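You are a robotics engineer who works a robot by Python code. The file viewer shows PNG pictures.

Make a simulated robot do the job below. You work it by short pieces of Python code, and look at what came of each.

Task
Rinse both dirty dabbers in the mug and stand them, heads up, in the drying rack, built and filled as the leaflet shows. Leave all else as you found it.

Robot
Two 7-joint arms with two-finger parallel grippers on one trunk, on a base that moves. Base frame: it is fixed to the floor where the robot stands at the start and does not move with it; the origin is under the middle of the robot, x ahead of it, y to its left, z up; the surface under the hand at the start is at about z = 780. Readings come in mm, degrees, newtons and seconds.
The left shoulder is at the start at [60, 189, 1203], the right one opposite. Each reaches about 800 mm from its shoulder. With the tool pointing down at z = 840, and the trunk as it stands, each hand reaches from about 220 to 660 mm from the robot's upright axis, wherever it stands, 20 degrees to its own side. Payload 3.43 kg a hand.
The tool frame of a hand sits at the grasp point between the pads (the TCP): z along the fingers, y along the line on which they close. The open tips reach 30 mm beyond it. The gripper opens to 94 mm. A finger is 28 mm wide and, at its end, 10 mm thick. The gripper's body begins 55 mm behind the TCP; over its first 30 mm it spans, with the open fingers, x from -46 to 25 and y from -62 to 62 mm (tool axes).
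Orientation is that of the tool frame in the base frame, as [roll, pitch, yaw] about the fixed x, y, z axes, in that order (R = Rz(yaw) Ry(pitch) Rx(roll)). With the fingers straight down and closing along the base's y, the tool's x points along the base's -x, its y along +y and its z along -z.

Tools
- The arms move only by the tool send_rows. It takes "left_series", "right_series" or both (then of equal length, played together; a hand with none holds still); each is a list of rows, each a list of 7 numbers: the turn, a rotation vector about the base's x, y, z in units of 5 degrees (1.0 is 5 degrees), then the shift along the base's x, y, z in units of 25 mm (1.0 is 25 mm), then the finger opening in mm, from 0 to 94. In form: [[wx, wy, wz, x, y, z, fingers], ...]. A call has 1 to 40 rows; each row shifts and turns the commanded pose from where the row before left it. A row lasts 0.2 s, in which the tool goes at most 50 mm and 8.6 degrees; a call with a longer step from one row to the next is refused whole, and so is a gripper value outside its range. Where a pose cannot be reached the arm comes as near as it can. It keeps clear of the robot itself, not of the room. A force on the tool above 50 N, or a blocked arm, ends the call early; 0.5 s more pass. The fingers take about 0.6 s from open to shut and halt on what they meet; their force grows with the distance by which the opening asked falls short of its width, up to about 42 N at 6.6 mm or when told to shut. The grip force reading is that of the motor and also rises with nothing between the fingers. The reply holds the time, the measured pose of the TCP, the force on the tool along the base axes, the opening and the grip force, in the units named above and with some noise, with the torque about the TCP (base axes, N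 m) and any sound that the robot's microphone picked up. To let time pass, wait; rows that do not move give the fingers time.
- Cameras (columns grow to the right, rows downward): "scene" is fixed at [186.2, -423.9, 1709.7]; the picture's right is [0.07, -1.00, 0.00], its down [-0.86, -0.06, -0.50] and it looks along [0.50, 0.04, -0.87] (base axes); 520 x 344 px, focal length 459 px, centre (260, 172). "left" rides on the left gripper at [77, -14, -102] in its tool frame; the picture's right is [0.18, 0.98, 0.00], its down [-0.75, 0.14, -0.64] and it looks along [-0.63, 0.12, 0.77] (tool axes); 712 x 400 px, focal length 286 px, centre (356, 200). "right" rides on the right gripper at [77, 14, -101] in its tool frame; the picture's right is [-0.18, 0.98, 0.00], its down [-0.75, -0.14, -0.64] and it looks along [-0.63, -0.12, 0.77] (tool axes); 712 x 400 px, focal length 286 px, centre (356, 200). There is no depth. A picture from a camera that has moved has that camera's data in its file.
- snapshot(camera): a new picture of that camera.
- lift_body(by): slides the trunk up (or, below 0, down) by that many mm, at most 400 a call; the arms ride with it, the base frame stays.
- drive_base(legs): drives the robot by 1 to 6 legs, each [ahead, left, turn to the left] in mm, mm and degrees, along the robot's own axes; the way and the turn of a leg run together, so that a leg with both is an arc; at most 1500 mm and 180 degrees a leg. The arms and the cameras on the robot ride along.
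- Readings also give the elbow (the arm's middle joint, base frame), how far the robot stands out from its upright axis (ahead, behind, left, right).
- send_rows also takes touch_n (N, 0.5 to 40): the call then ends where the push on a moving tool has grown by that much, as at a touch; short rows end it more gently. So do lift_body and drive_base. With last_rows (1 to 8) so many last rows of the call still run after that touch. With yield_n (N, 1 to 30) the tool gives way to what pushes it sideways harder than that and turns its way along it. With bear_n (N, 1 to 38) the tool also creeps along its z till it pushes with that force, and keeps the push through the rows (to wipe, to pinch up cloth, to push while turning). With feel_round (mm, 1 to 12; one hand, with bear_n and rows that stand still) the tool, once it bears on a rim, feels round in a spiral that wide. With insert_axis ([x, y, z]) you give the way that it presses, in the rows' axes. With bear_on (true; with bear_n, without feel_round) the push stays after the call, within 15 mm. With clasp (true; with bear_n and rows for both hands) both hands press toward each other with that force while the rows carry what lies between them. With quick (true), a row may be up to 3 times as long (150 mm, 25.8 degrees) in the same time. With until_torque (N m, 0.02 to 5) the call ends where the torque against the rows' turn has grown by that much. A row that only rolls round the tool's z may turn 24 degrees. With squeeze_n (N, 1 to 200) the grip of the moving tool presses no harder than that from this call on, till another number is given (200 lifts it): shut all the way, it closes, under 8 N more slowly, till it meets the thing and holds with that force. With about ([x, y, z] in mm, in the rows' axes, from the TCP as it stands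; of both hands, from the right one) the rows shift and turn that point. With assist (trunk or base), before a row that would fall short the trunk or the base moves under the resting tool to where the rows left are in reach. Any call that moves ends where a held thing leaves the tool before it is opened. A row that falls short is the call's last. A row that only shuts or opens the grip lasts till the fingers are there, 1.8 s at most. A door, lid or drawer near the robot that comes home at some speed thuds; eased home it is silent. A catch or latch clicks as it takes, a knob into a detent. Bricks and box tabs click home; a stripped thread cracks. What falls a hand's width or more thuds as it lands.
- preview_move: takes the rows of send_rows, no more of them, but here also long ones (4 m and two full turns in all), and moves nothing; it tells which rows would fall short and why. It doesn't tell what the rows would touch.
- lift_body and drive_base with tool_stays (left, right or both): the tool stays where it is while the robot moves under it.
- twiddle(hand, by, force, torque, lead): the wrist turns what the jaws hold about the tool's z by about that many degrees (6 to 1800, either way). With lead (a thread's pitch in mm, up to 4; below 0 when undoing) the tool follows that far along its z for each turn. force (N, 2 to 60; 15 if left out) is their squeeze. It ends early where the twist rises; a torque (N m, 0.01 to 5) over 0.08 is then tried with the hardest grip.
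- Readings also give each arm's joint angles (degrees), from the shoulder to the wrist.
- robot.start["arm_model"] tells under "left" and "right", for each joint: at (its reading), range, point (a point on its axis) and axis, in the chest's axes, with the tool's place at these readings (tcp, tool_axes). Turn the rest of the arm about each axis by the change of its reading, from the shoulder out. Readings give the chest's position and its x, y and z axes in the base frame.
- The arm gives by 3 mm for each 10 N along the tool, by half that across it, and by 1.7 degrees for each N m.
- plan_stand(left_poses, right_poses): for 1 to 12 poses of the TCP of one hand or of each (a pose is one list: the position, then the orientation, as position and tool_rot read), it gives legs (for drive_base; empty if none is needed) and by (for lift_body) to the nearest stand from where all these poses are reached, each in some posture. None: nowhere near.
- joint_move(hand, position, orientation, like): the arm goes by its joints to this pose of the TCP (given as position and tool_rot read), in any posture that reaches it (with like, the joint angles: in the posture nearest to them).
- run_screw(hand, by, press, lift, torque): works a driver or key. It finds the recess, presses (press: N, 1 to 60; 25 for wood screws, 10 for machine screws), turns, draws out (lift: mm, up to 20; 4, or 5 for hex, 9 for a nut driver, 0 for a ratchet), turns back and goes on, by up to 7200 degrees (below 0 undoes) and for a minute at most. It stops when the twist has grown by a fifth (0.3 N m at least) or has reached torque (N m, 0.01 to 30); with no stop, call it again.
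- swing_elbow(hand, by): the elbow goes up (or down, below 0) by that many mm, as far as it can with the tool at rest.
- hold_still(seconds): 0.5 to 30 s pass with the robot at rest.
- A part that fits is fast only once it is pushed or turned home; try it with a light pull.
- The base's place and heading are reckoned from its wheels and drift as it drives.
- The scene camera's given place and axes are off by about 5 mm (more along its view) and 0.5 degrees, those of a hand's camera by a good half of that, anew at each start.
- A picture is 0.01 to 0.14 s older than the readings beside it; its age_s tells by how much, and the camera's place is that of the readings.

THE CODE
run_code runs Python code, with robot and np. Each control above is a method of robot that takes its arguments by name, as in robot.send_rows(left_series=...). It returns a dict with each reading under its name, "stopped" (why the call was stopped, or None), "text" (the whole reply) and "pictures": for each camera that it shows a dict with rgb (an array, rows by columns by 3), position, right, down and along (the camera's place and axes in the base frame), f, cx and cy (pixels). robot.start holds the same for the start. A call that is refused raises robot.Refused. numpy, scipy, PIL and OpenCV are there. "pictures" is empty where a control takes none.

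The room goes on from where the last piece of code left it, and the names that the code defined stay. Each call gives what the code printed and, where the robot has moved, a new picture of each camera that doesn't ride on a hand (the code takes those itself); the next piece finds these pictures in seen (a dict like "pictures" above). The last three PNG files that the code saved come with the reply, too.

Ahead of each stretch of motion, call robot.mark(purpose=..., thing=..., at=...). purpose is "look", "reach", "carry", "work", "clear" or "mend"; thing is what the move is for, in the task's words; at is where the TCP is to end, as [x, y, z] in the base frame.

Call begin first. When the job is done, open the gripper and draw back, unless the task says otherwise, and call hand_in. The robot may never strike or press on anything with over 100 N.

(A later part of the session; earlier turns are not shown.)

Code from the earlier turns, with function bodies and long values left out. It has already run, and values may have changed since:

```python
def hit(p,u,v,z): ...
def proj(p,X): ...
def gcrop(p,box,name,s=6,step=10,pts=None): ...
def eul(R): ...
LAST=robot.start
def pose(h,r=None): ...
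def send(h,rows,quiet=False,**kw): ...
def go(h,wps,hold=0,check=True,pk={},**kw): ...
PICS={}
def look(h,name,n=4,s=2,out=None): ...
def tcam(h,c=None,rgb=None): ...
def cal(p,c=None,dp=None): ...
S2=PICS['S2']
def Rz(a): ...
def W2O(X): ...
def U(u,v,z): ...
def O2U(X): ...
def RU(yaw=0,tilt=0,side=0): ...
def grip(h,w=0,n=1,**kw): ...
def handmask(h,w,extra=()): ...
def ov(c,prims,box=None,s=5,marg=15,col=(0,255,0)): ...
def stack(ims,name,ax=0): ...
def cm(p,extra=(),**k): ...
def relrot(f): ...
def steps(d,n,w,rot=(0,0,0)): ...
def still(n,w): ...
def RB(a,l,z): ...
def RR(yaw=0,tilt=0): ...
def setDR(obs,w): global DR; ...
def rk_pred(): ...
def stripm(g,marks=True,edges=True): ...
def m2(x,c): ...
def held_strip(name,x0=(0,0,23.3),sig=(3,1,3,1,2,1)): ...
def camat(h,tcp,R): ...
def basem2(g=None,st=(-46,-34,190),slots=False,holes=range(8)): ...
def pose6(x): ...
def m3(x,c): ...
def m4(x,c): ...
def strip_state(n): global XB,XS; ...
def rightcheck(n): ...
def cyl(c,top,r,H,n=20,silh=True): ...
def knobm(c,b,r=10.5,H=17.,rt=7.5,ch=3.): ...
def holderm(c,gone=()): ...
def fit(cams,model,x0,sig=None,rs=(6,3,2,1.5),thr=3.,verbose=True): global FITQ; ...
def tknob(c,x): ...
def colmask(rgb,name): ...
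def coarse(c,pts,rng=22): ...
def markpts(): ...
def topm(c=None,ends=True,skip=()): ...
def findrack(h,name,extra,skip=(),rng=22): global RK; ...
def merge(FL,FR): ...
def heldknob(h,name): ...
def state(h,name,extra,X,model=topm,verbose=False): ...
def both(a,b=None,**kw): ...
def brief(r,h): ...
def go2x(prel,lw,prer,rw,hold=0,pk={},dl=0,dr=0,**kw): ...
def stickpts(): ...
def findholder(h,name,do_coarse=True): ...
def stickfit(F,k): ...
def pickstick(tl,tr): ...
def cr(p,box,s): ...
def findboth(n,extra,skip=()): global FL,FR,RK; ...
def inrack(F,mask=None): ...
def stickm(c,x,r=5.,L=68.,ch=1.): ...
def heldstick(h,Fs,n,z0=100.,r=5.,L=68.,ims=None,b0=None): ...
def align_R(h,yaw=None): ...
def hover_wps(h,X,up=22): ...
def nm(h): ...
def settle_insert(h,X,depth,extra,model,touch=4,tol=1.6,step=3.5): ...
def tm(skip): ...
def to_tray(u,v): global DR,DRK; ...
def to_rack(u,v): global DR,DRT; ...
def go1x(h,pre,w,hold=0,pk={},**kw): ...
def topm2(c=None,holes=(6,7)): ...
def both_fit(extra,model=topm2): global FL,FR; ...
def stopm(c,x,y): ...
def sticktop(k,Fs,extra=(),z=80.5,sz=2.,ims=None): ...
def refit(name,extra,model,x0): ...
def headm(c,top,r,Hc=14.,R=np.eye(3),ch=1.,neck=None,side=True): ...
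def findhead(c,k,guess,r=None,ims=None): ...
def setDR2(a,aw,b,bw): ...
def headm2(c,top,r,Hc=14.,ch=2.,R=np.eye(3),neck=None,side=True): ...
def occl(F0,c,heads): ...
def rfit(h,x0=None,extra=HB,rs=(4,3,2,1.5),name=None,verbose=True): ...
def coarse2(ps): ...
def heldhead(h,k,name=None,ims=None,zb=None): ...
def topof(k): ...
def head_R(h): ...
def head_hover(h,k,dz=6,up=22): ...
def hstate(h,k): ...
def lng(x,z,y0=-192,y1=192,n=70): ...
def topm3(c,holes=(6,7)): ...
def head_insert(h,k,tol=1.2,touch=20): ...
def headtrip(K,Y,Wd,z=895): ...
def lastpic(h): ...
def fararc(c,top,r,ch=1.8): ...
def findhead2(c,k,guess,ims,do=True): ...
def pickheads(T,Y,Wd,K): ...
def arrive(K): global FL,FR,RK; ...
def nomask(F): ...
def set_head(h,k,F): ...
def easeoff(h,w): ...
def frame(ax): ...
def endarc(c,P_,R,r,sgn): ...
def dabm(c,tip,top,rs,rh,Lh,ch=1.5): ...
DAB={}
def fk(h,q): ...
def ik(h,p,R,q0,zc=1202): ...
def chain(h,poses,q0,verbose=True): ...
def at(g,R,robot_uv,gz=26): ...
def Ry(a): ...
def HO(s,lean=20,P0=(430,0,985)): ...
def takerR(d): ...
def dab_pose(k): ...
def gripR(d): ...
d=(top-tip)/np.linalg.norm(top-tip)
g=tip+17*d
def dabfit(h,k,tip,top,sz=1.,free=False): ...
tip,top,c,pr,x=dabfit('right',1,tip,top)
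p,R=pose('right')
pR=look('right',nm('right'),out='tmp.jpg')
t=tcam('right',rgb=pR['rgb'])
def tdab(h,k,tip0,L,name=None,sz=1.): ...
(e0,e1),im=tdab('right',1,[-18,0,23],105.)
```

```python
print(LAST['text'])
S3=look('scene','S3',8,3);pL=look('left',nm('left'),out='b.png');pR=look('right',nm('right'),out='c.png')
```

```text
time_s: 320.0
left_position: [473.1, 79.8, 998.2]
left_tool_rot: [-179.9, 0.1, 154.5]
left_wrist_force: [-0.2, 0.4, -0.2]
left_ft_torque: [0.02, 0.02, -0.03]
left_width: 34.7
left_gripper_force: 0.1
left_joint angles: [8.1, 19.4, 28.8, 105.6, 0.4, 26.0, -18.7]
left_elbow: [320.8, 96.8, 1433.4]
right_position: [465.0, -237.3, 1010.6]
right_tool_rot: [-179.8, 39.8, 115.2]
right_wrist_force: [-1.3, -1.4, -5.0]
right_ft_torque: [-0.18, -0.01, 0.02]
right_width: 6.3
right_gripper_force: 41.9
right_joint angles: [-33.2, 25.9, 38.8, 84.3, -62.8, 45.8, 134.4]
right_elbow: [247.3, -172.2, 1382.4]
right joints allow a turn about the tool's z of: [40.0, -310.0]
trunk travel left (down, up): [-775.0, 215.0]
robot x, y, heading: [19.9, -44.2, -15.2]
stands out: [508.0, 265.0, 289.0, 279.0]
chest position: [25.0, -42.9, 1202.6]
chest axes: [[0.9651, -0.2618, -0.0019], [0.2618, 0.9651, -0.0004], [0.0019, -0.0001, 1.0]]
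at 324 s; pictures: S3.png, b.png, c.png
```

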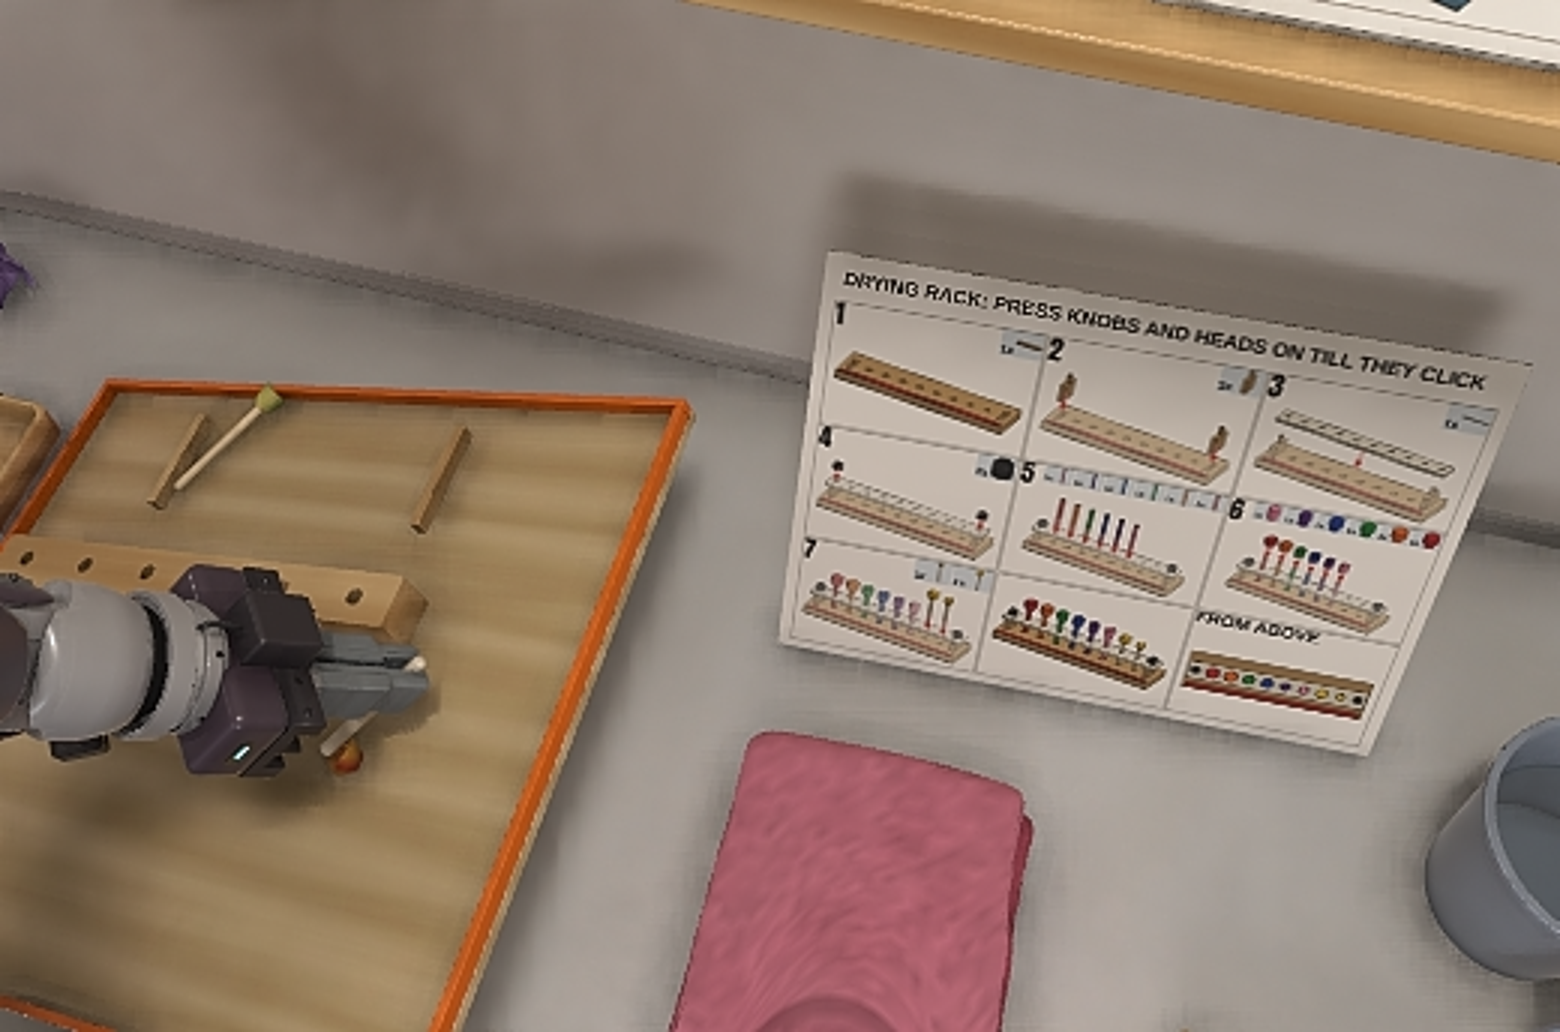

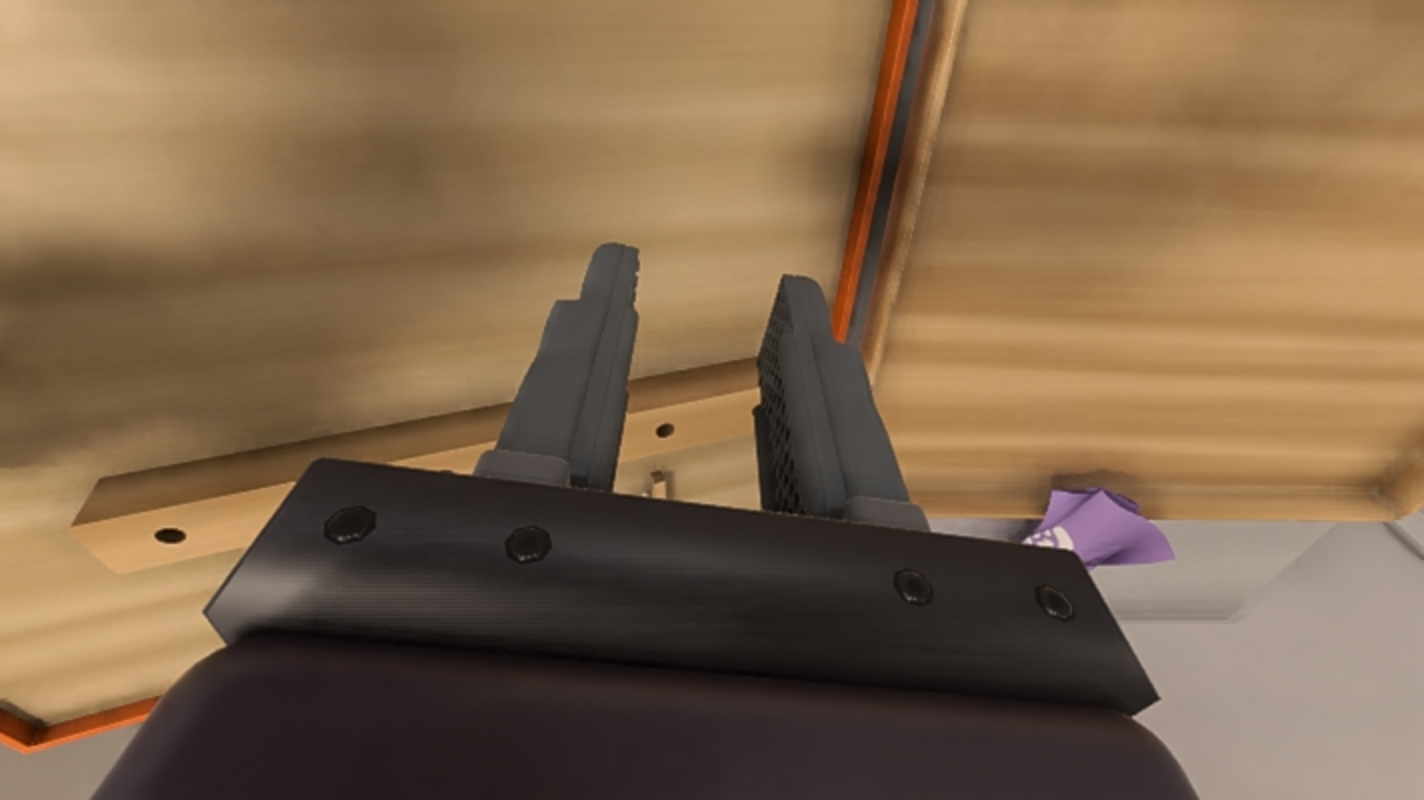

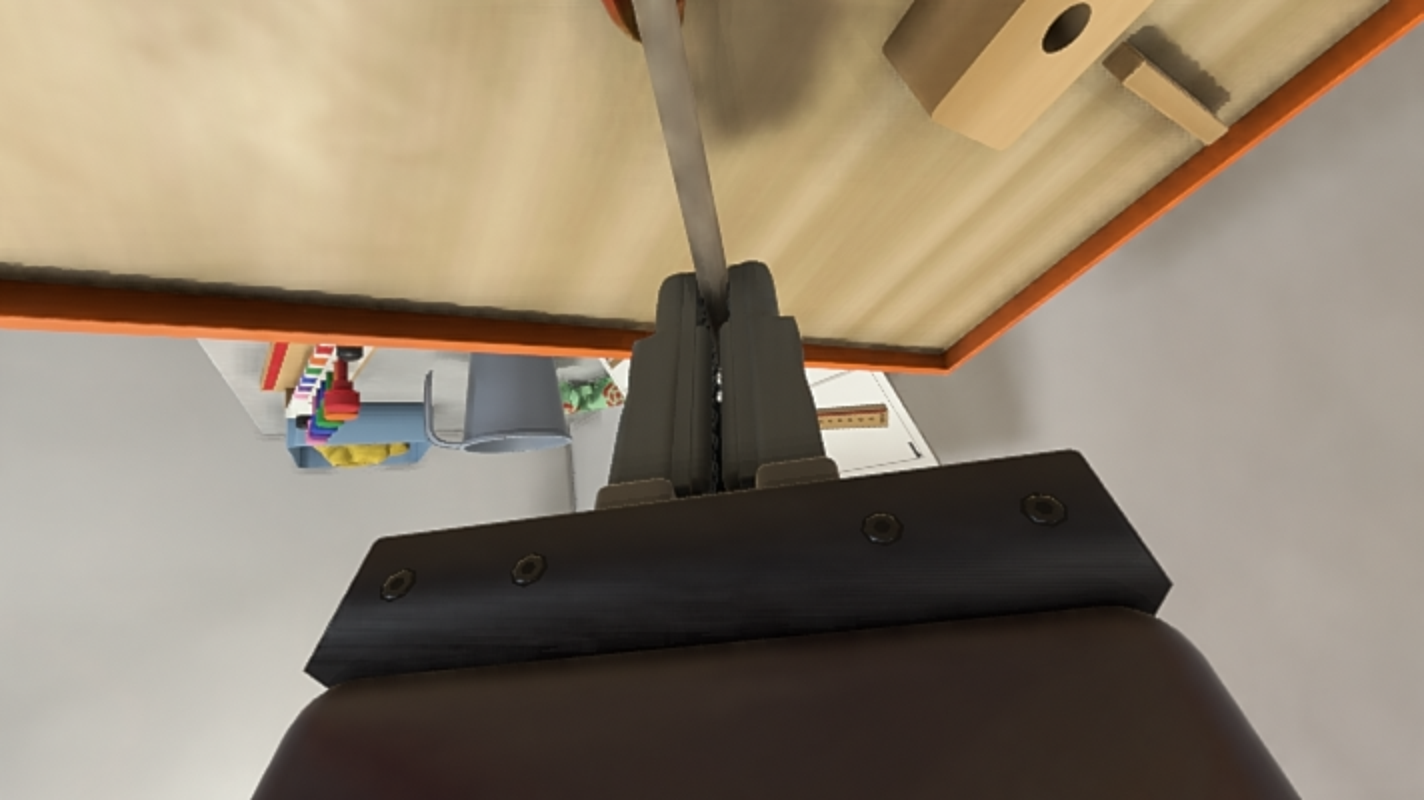

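```python
PP,RP=p.copy(),R.copy();print(PP,eul(RP))
robot.mark(purpose='mend',thing='tray lifted by the big dabber',at=(PP+[0,0,15]).tolist())
r=go('right',[(PP+[0,0,70],RP,0),(PP+[0,0,22],RP,0)],hold=2,pk=dict(v=20,wv=4.5,acc=6,vend=4,blend=25))
S4=look('scene','S4',4,3);pR=look('right',nm('right'),out='c.png')
```

```text
[ 396.4 -276.7  843.3] [-179.8   19.3   34.4]
right t 329.4 stop  [394.2, -275.5, 864.3] F [-1.39, -1.73, -5.07] w 6.3 g 42.0 heard: None
at 330 s; pictures: scene, S4.png, c.png
```

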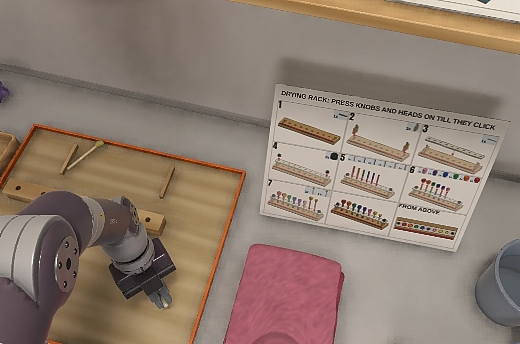

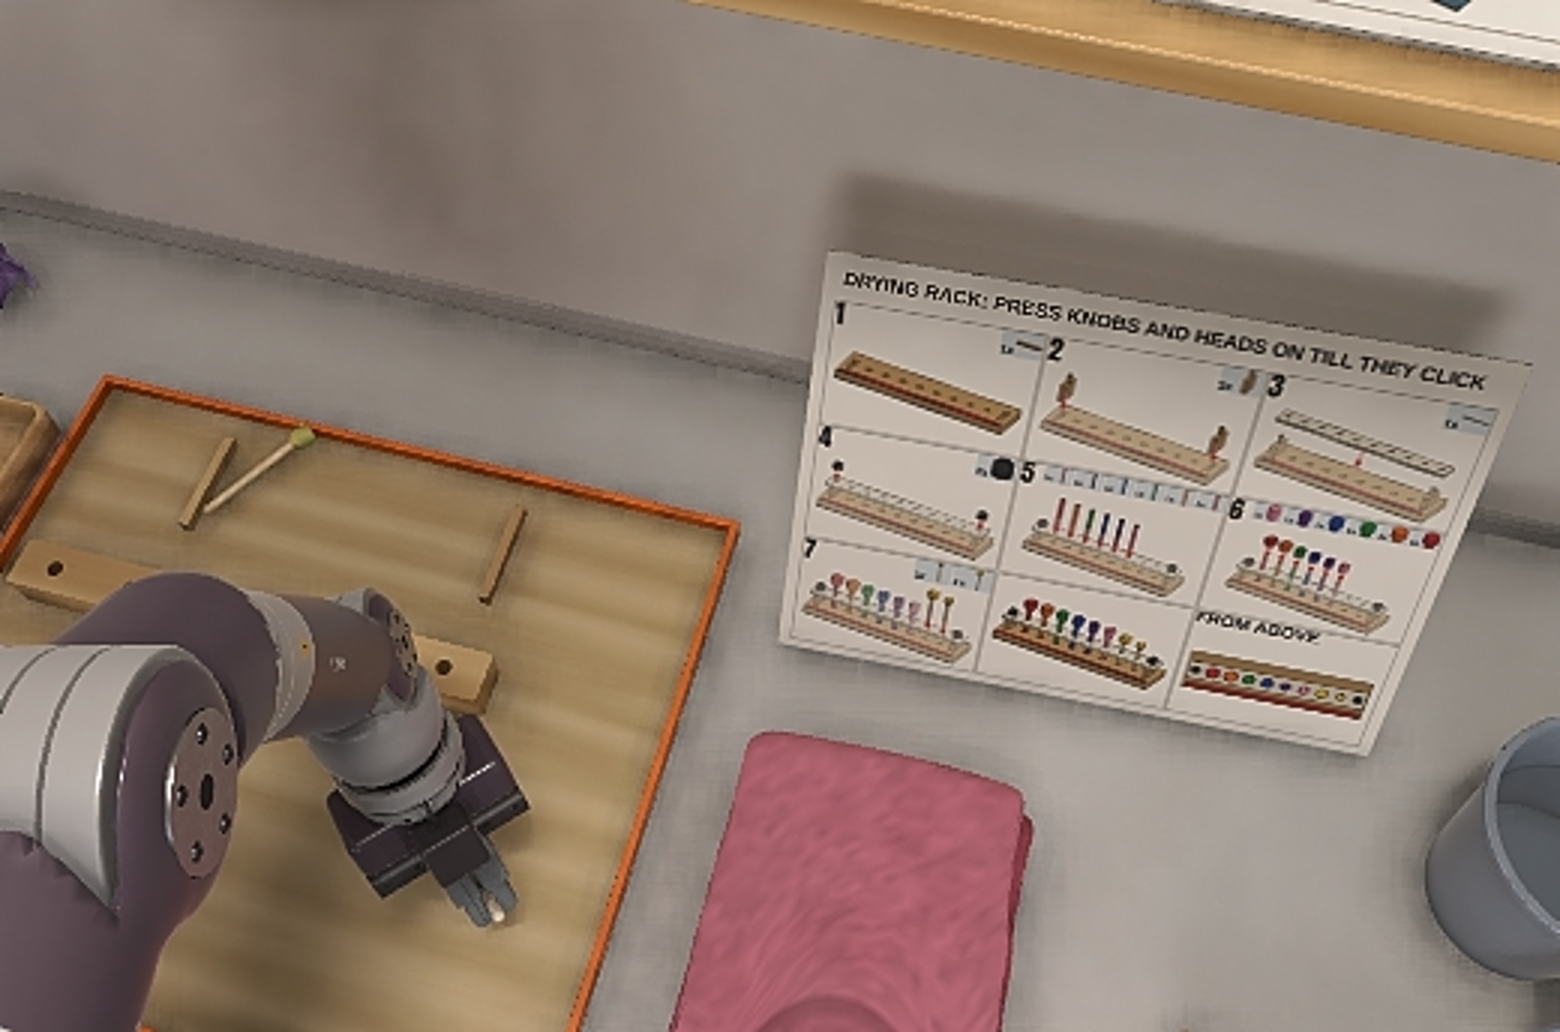

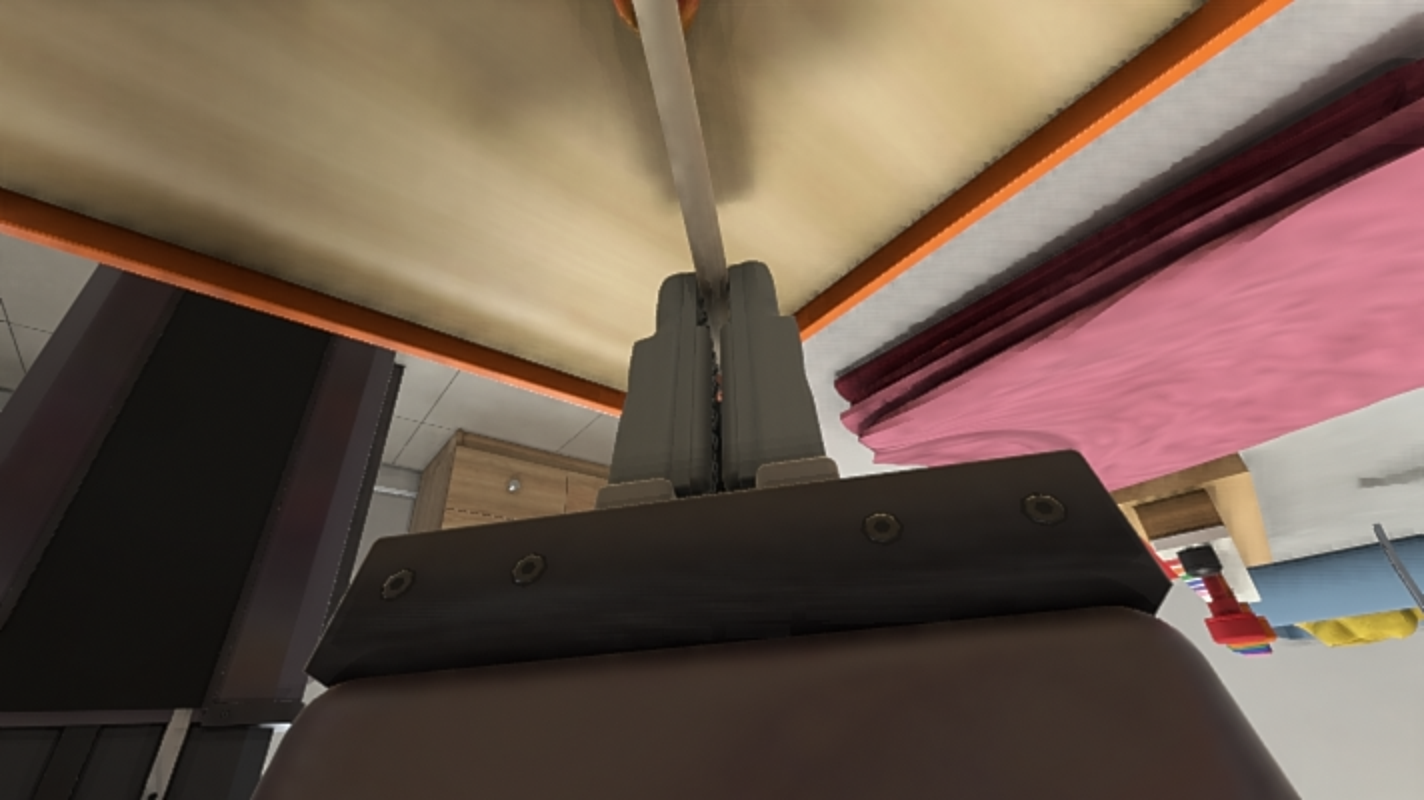

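```python
r=send('right',steps([1,-1,-18],6,0)+still(3,0))
S5=look('scene','S5',4,3,out='tmp.jpg');pR=look('right',nm('right'),out='tmp.jpg')
Sc5=cal(S5)
stack([cr(S5,(0,110,260,344),4),cr(pR,(280,0,440,200),4)],'a.png',1)
```

```text
right t 334.5 stop  [396.8, -278.5, 847.1] F [-1.45, -1.18, 0.31] w 6.1 g 42.3 heard: None
at 335 s; pictures: scene, a.png
```

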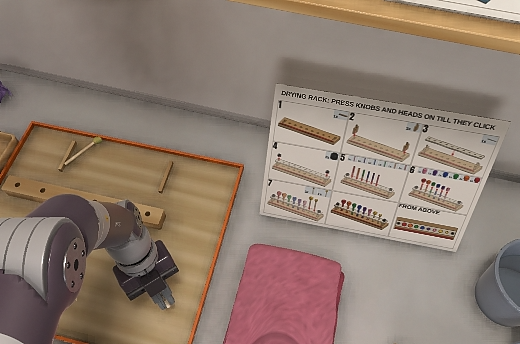

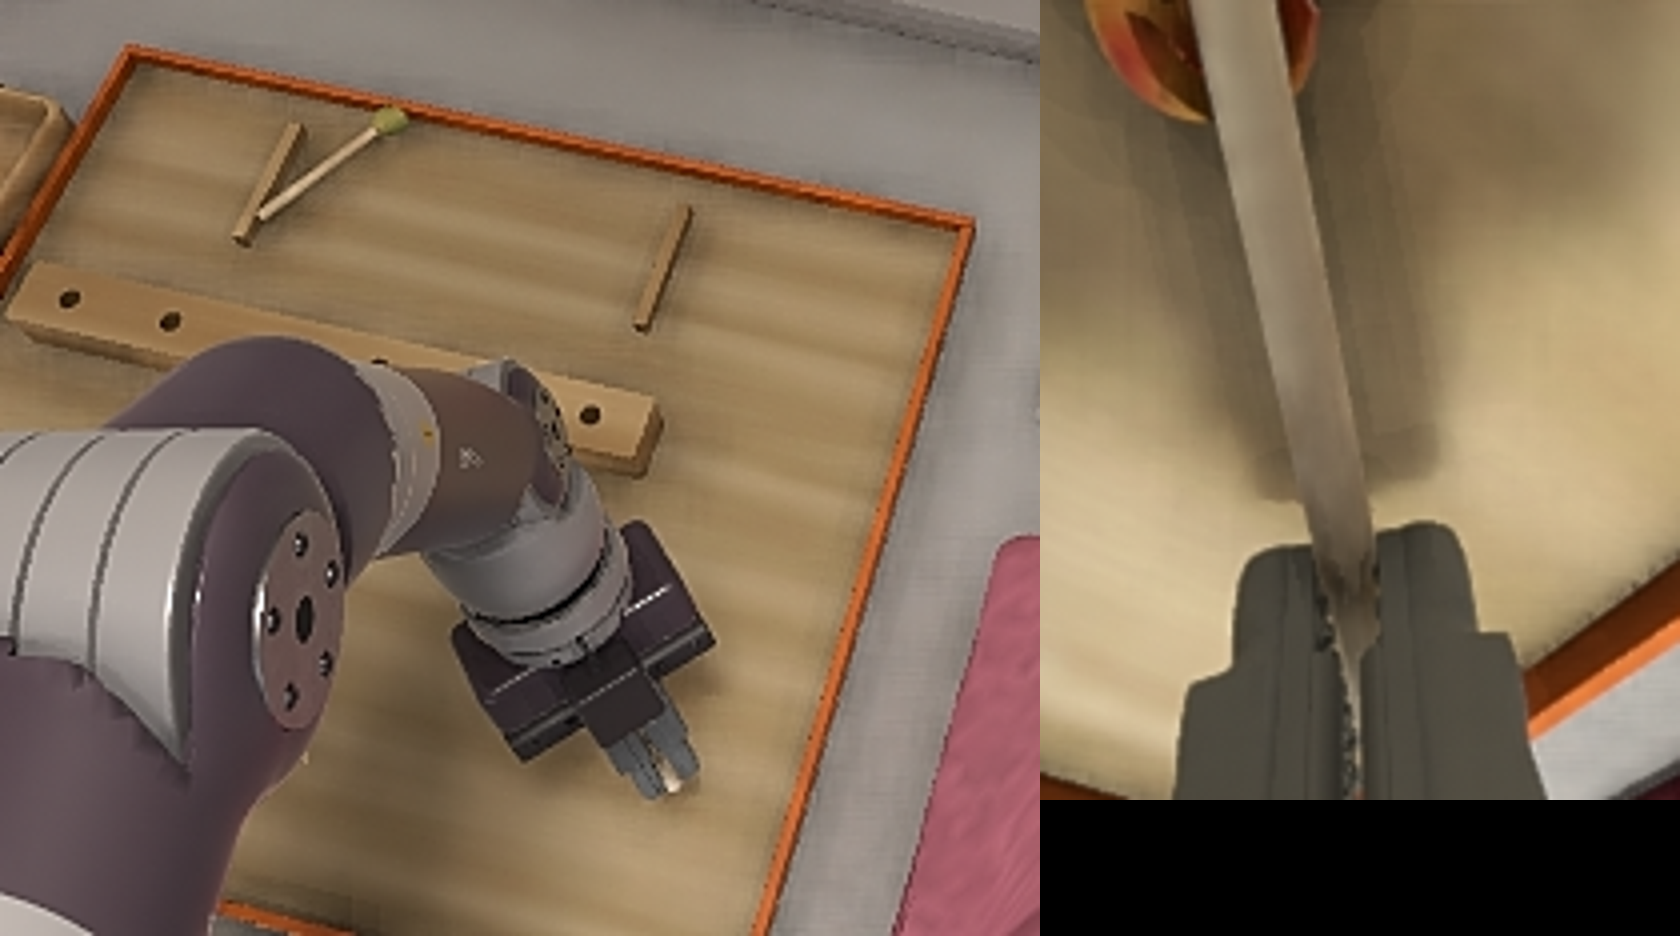

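```python
TR0=[hit(cal(S2),u,v,803) for u,v in[(39.5,127),(252.7,177)]]
print(TR0,[hit(Sc5,u,v,803) for u,v in[(31.5,121),(243.7,164.3)]])
Rl=RU(-62,35);tipL=U(425,5,788)
def tcp_tip(tip,R,dz=0): return tip+[0,0,dz]-R@[14,0,30]
robot.mark(purpose='mend',thing='tray, to hold it down',at=tcp_tip(tipL,Rl).tolist())
r=go('left',[(tcp_tip(tipL,Rl,90)+(U(0,50,0)-U(0,0,0)),Rl,4),(tcp_tip(tipL,Rl,12),Rl,4)],hold=1,pk=dict(v=35,acc=10,vend=6))
pL=look('left',nm('left'),out='a.png')
```

```text
[array([778.06, 141.85, 803.  ]), array([ 679.58, -376.49,  803.  ])] [array([794.  , 166.49, 803.  ]), array([ 711.18, -353.38,  803.  ])]
left t 338.0 stop  [427.9, -121.4, 834.6] F [-0.7, 0.4, -0.1] w 4.2 g 0.0 heard: None
at 338 s; pictures: scene, a.png
```

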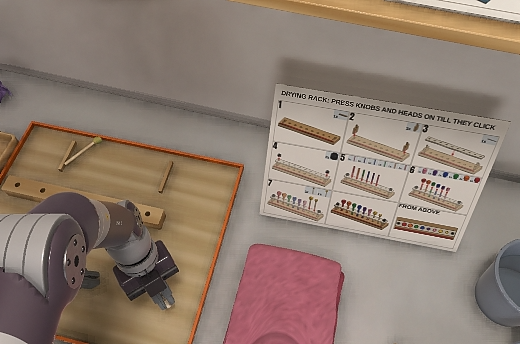

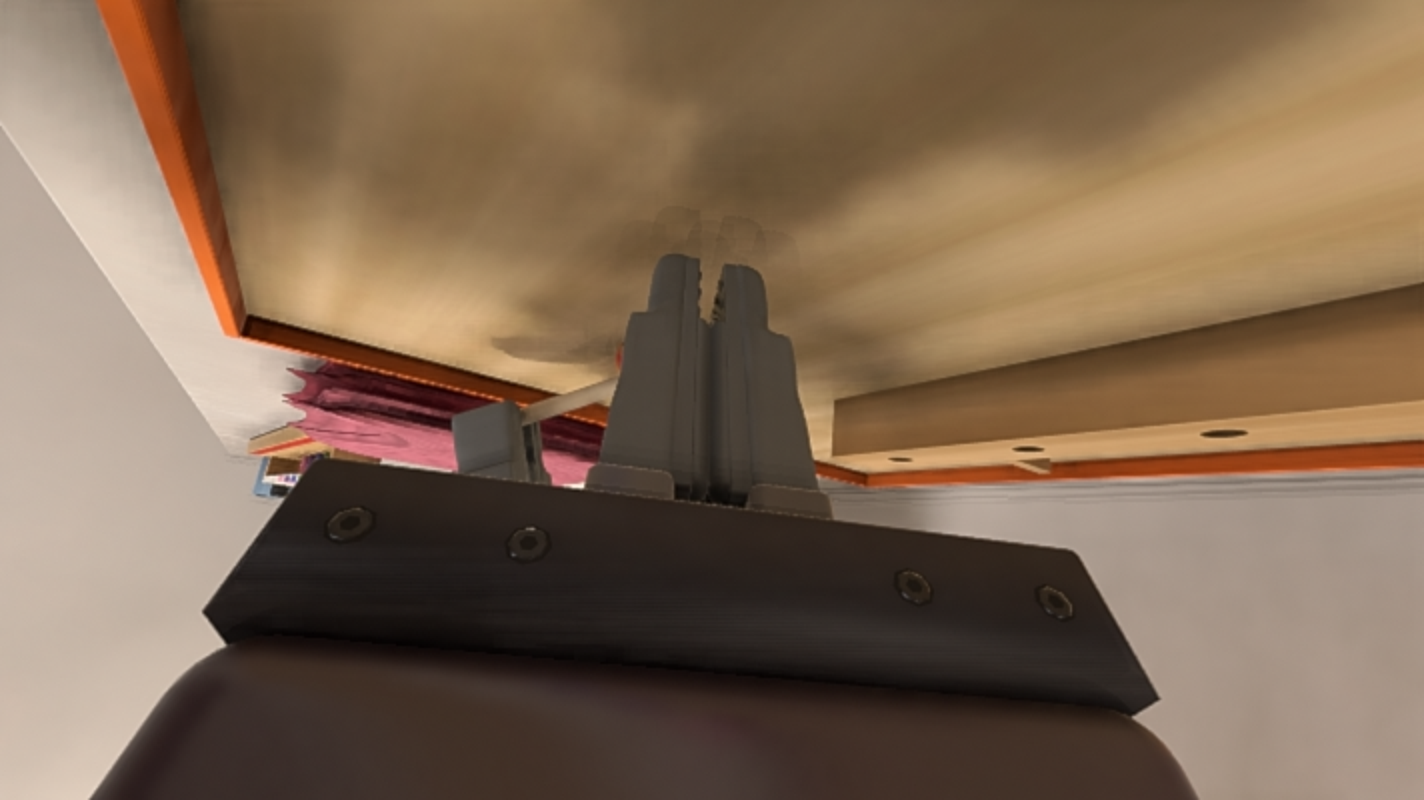

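```python
r=send('left',steps([0,0,-4],1,60)+still(1,60)+steps([0,0,-14],7,60),touch_n=4)
pL=look('left',nm('left'),out='tmp.jpg');stack([cr(pL,(220,130,400,240),8)],'a.png')
```

```text
left t 343.0 stop stopped in row 9 (left hand): the force on the tool changed  [427.4, -120.5, 820.2] F [-1.1, 0.0, -0.7] w 60.0 g 0.1 heard: None
at 343 s; pictures: scene, a.png
```

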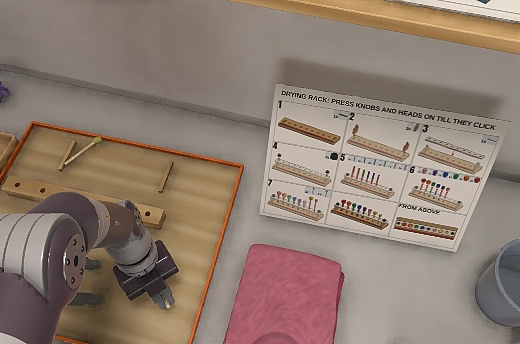

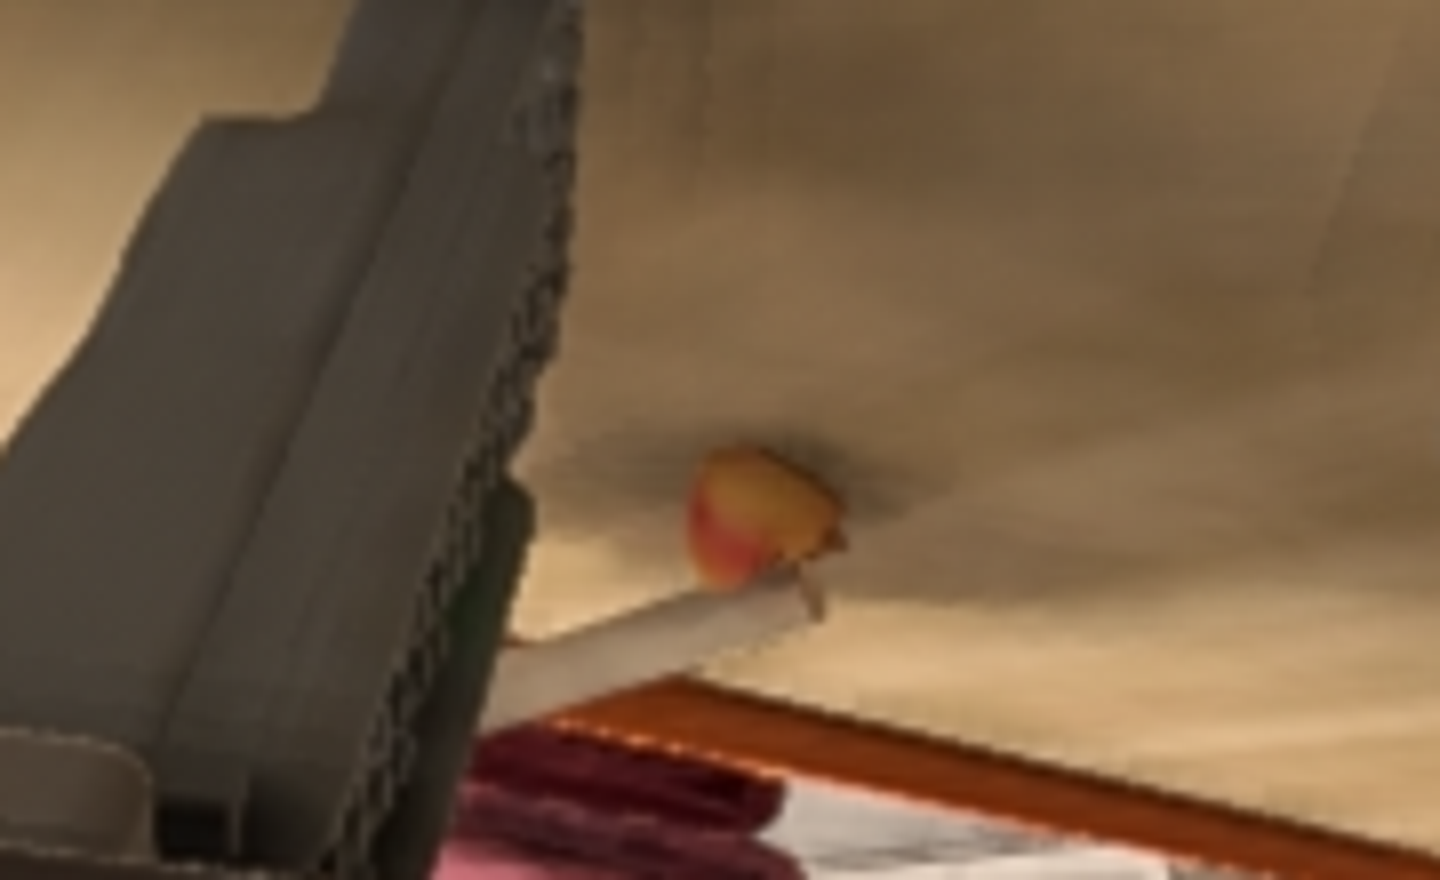

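```python
pR=look('right',nm('right'),n=8,out='tmp.jpg');pL=look('left',nm('left'),n=8,out='tmp.jpg');cL=cal(pL);cR=cal(pR)
e0,e1=np.array([-17,0,23.4]),np.array([70,0,24.])
w0=cR['tcp']+cR['R']@e0;w1=cR['tcp']+cR['R']@e1;print(w0,w1,O2U(w1),proj(cL,w1))
gcrop(pL,(285,170,345,225),'a.png',16,5);gcrop(pR,(280,0,370,45),'b.png',12,5)
def big(p,box,s,g=.7):
    a=cr(p,box,s).astype(float)/255;return (255*a**g).astype(np.uint8)
stack([big(PICS['L3'],(110,190,160,228),12),big(PICS['R0'],(325,182,375,220),12),big(PICS['L0'],(5,30,55,68),12)],'c.png',1)
```

```text
[ 376.05 -290.41  833.38] [ 443.94 -244.92  803.53] [ 468.43 -107.01  803.53] [318.25 207.95]
at 346 s; pictures: a.png, b.png, c.png
```

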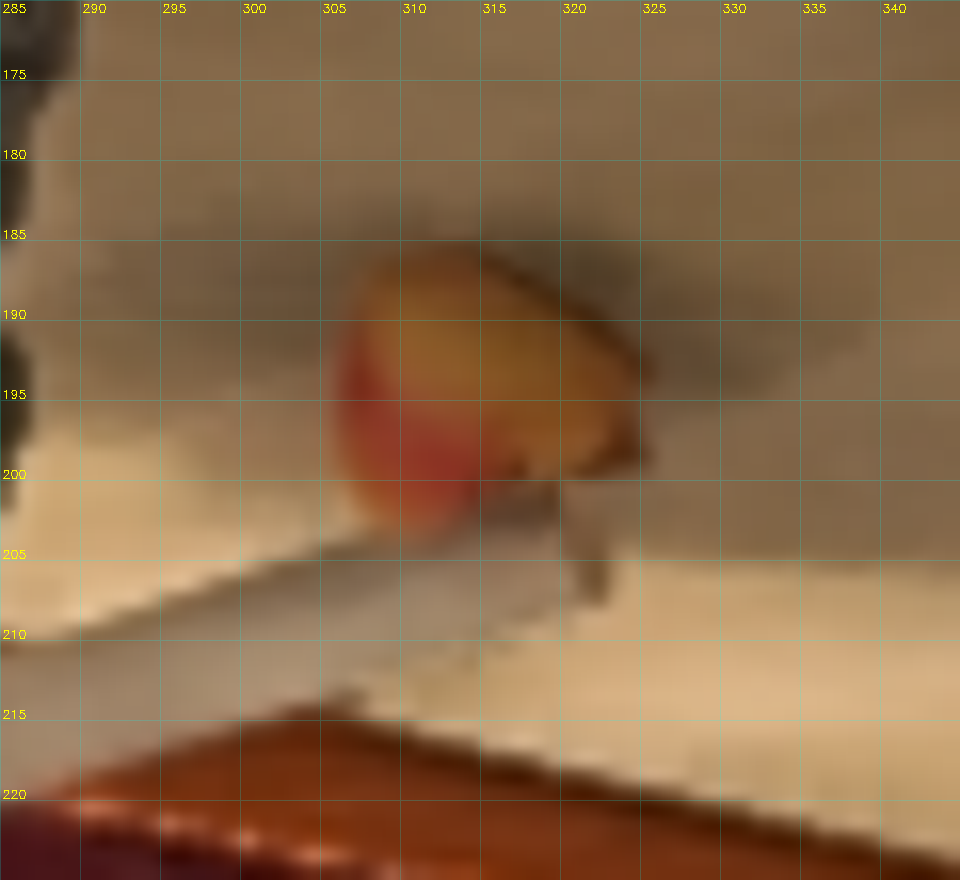

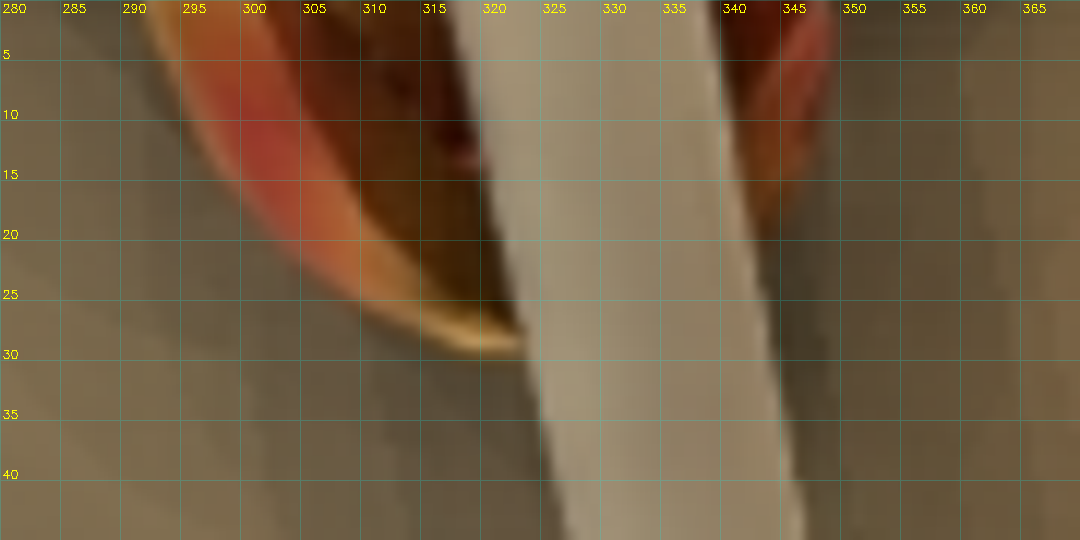

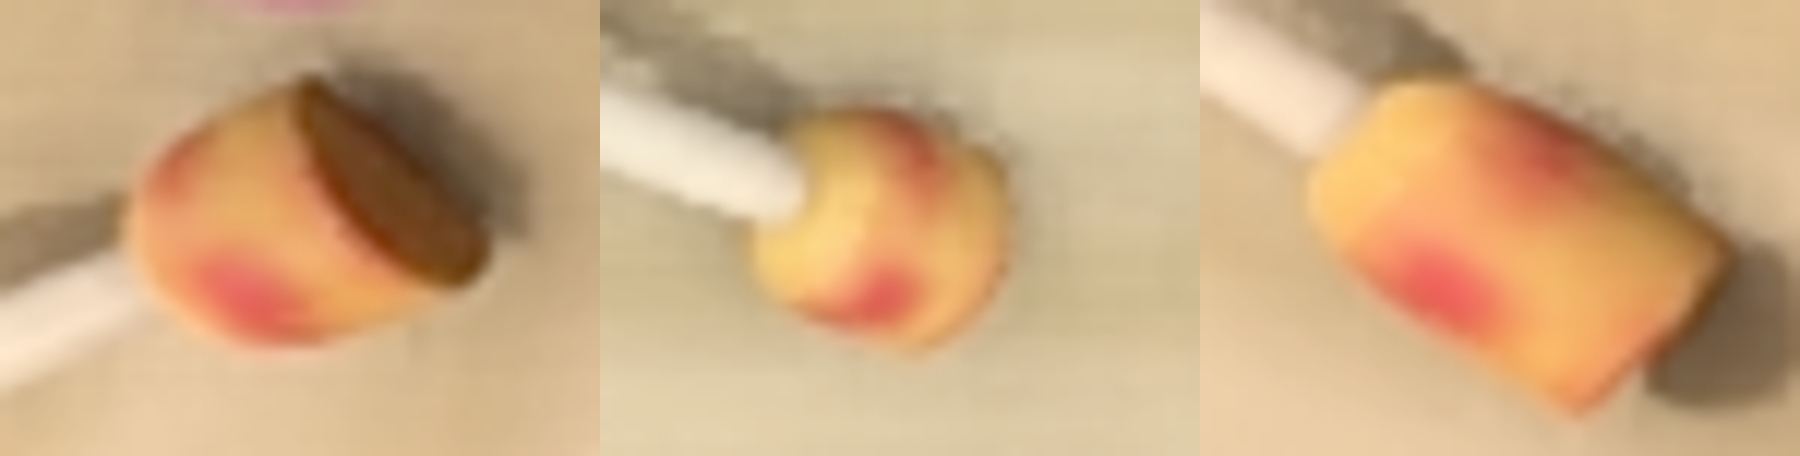

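```python
import inspect
pl=look('left','m_l',4,2);pr=look('right','m_r',4,2);ps=look('scene','m_s',4,2)
print({k:v for k,v in LAST.items() if k not in('pictures','text')})
```

```text
{'stopped': "stopped in row 9 (left hand): the force on the tool changed by as much as was asked; the commanded pose now lies on the row's line, as far along as the tool got", 'time_s': 343.0, 'left_position': [427.4, -120.5, 820.2], 'left_tool_rot': [-179.9, 35.0, 103.8], 'left_wrist_force': [-1.1, 0.0, -0.7], 'left_ft_torque': [0.01, 0.01, 0.03], 'left_width': 60.0, 'left_gripper_force': 0.1, 'left_joint angles': [-10.5, 27.4, 86.5, 53.1, 111.3, 28.4, -158.7], 'left_elbow': [313.1, 36.2, 1242.9], 'right_position': [395.7, -277.7, 849.3], 'right_tool_rot': [-179.7, 19.7, 33.9], 'right_wrist_force': [-2.9, -0.5, -0.5], 'right_ft_torque': [-0.06, 0.1, 0.03], 'right_width': 6.1, 'right_gripper_force': 41.7, 'right_joint angles': [-15.4, 50.6, 35.0, 71.2, -16.3, 40.9, 160.4], 'right_elbow': [313.5, -241.0, 1280.7], "left joints allow a turn about the tool's z of": [20.0, -360.0], 'trunk travel left (down, up)': [-773.0, 217.0], 'robot x, y, heading': [19.9, -44.2, -15.2], 'stands out': [533.0, 265.0, 265.0, 269.0], 'chest position': [23.2, -43.4, 1199.8], 'chest axes': [[0.9651, -0.2619, -0.0017], [0.2619, 0.9651, 0.0001], [0.0016, -0.0005, 1.0]], 'stopped in row 9 (left hand)': "the force on the tool changed by as much as was asked; the commanded pose now lies on the row's line, as far along as the tool got"}
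at 350 s; pictures: m_l.png, m_r.png, m_s.png
```

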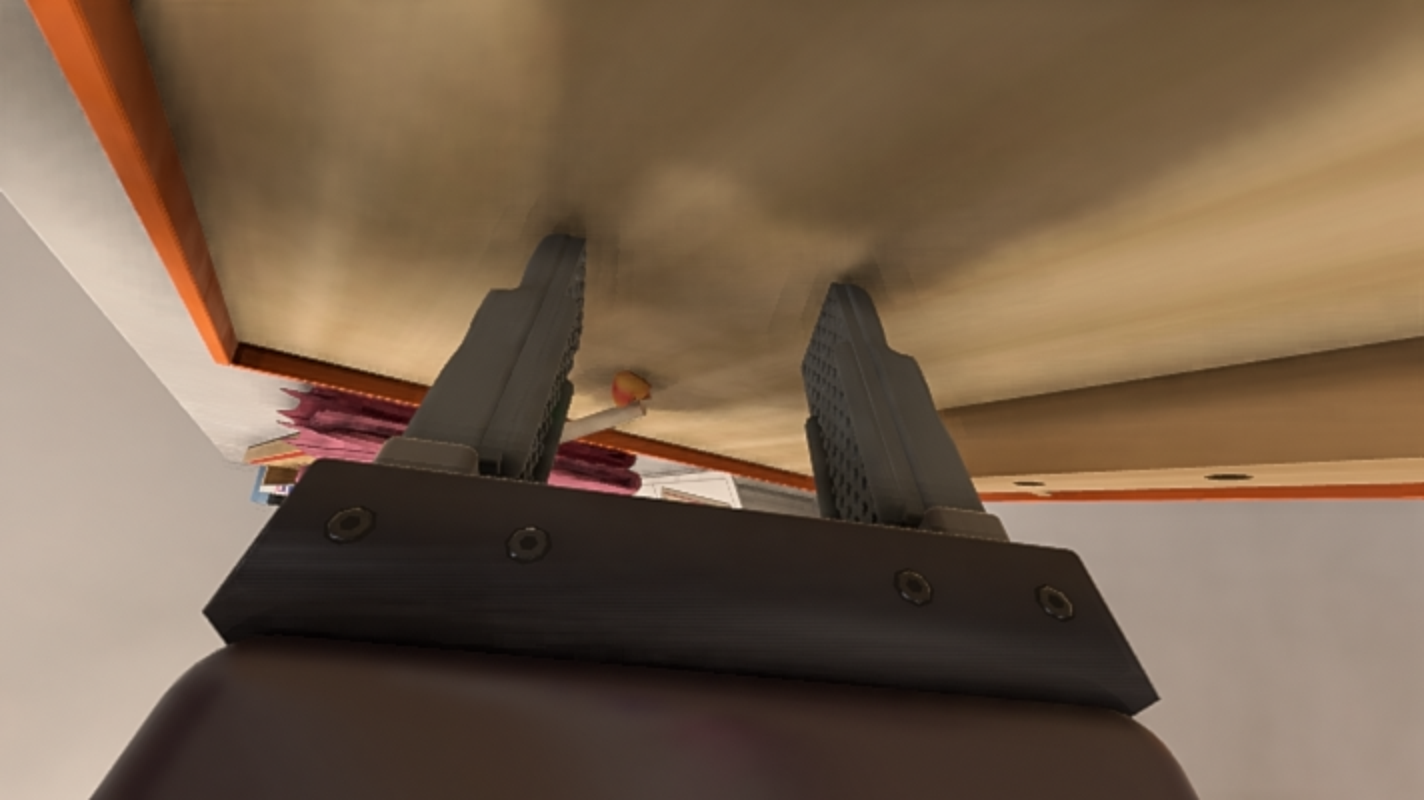

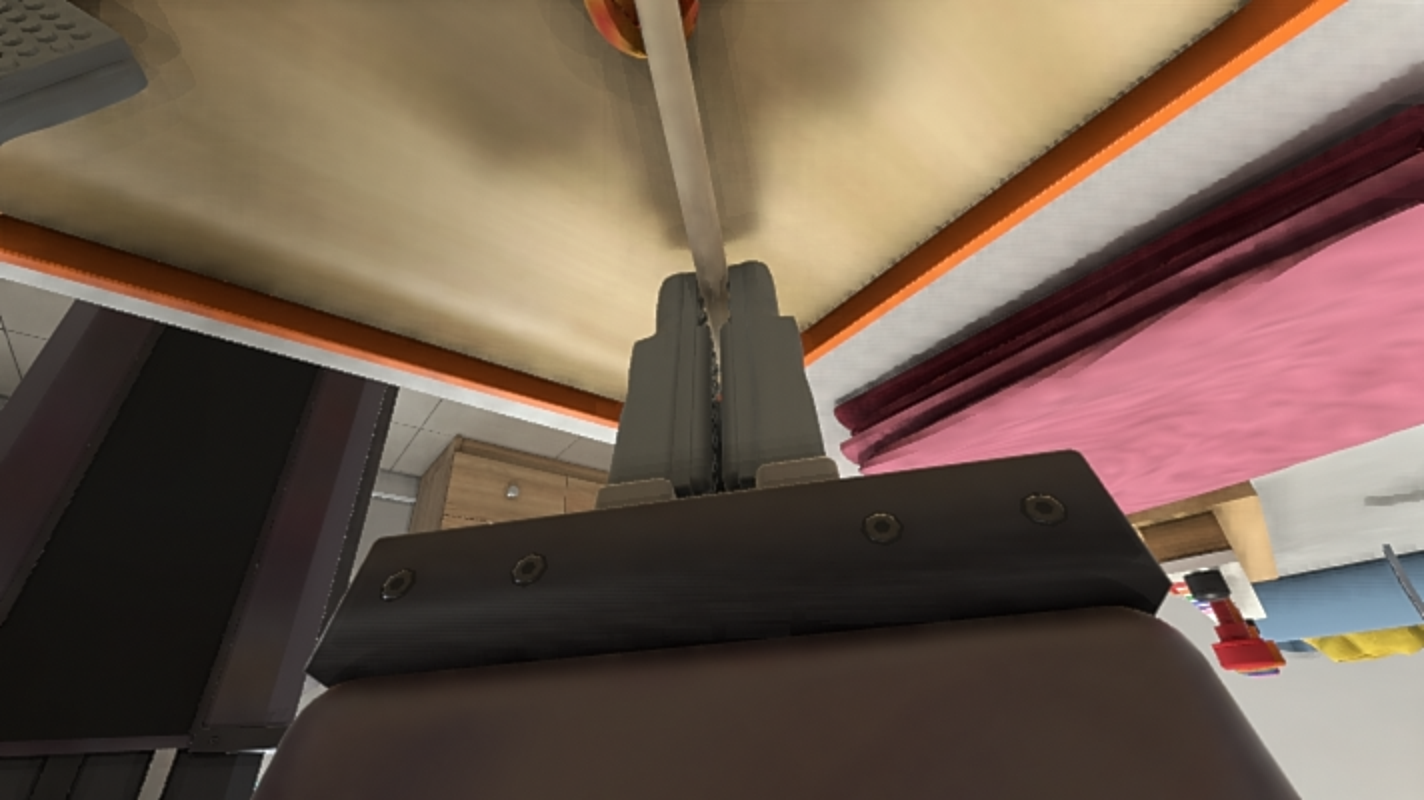

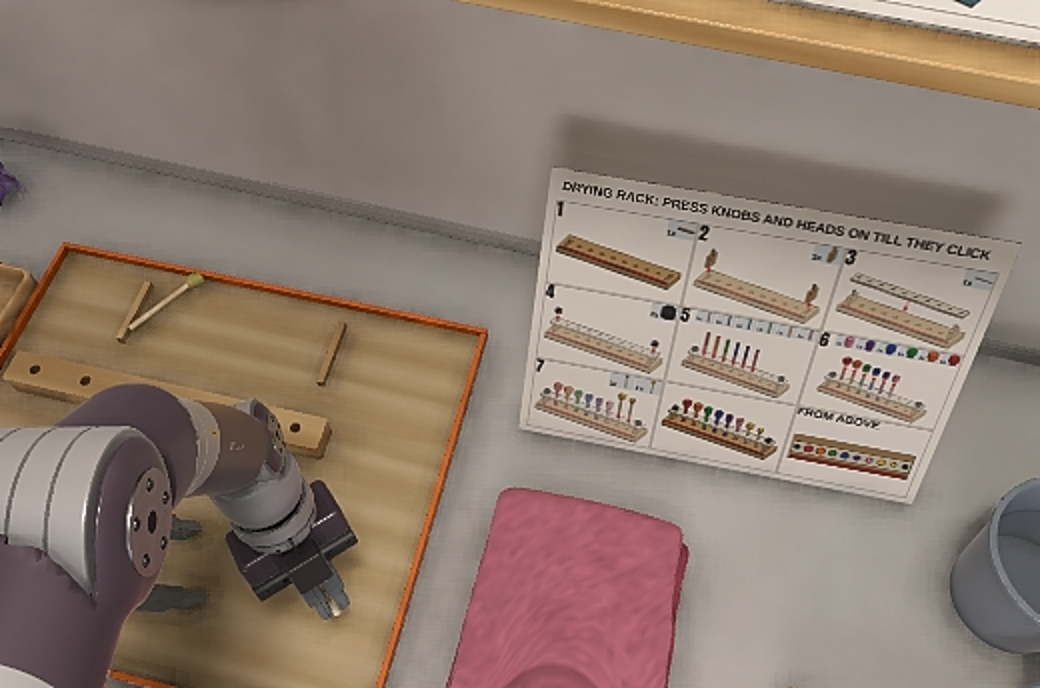

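```python
stack([cr(pl,(270,170,350,230),12)],'a.png')
stack([cr(pr,(270,0,380,50),10)],'b.png')
```

```text
at 350 s; pictures: a.png, b.png
```

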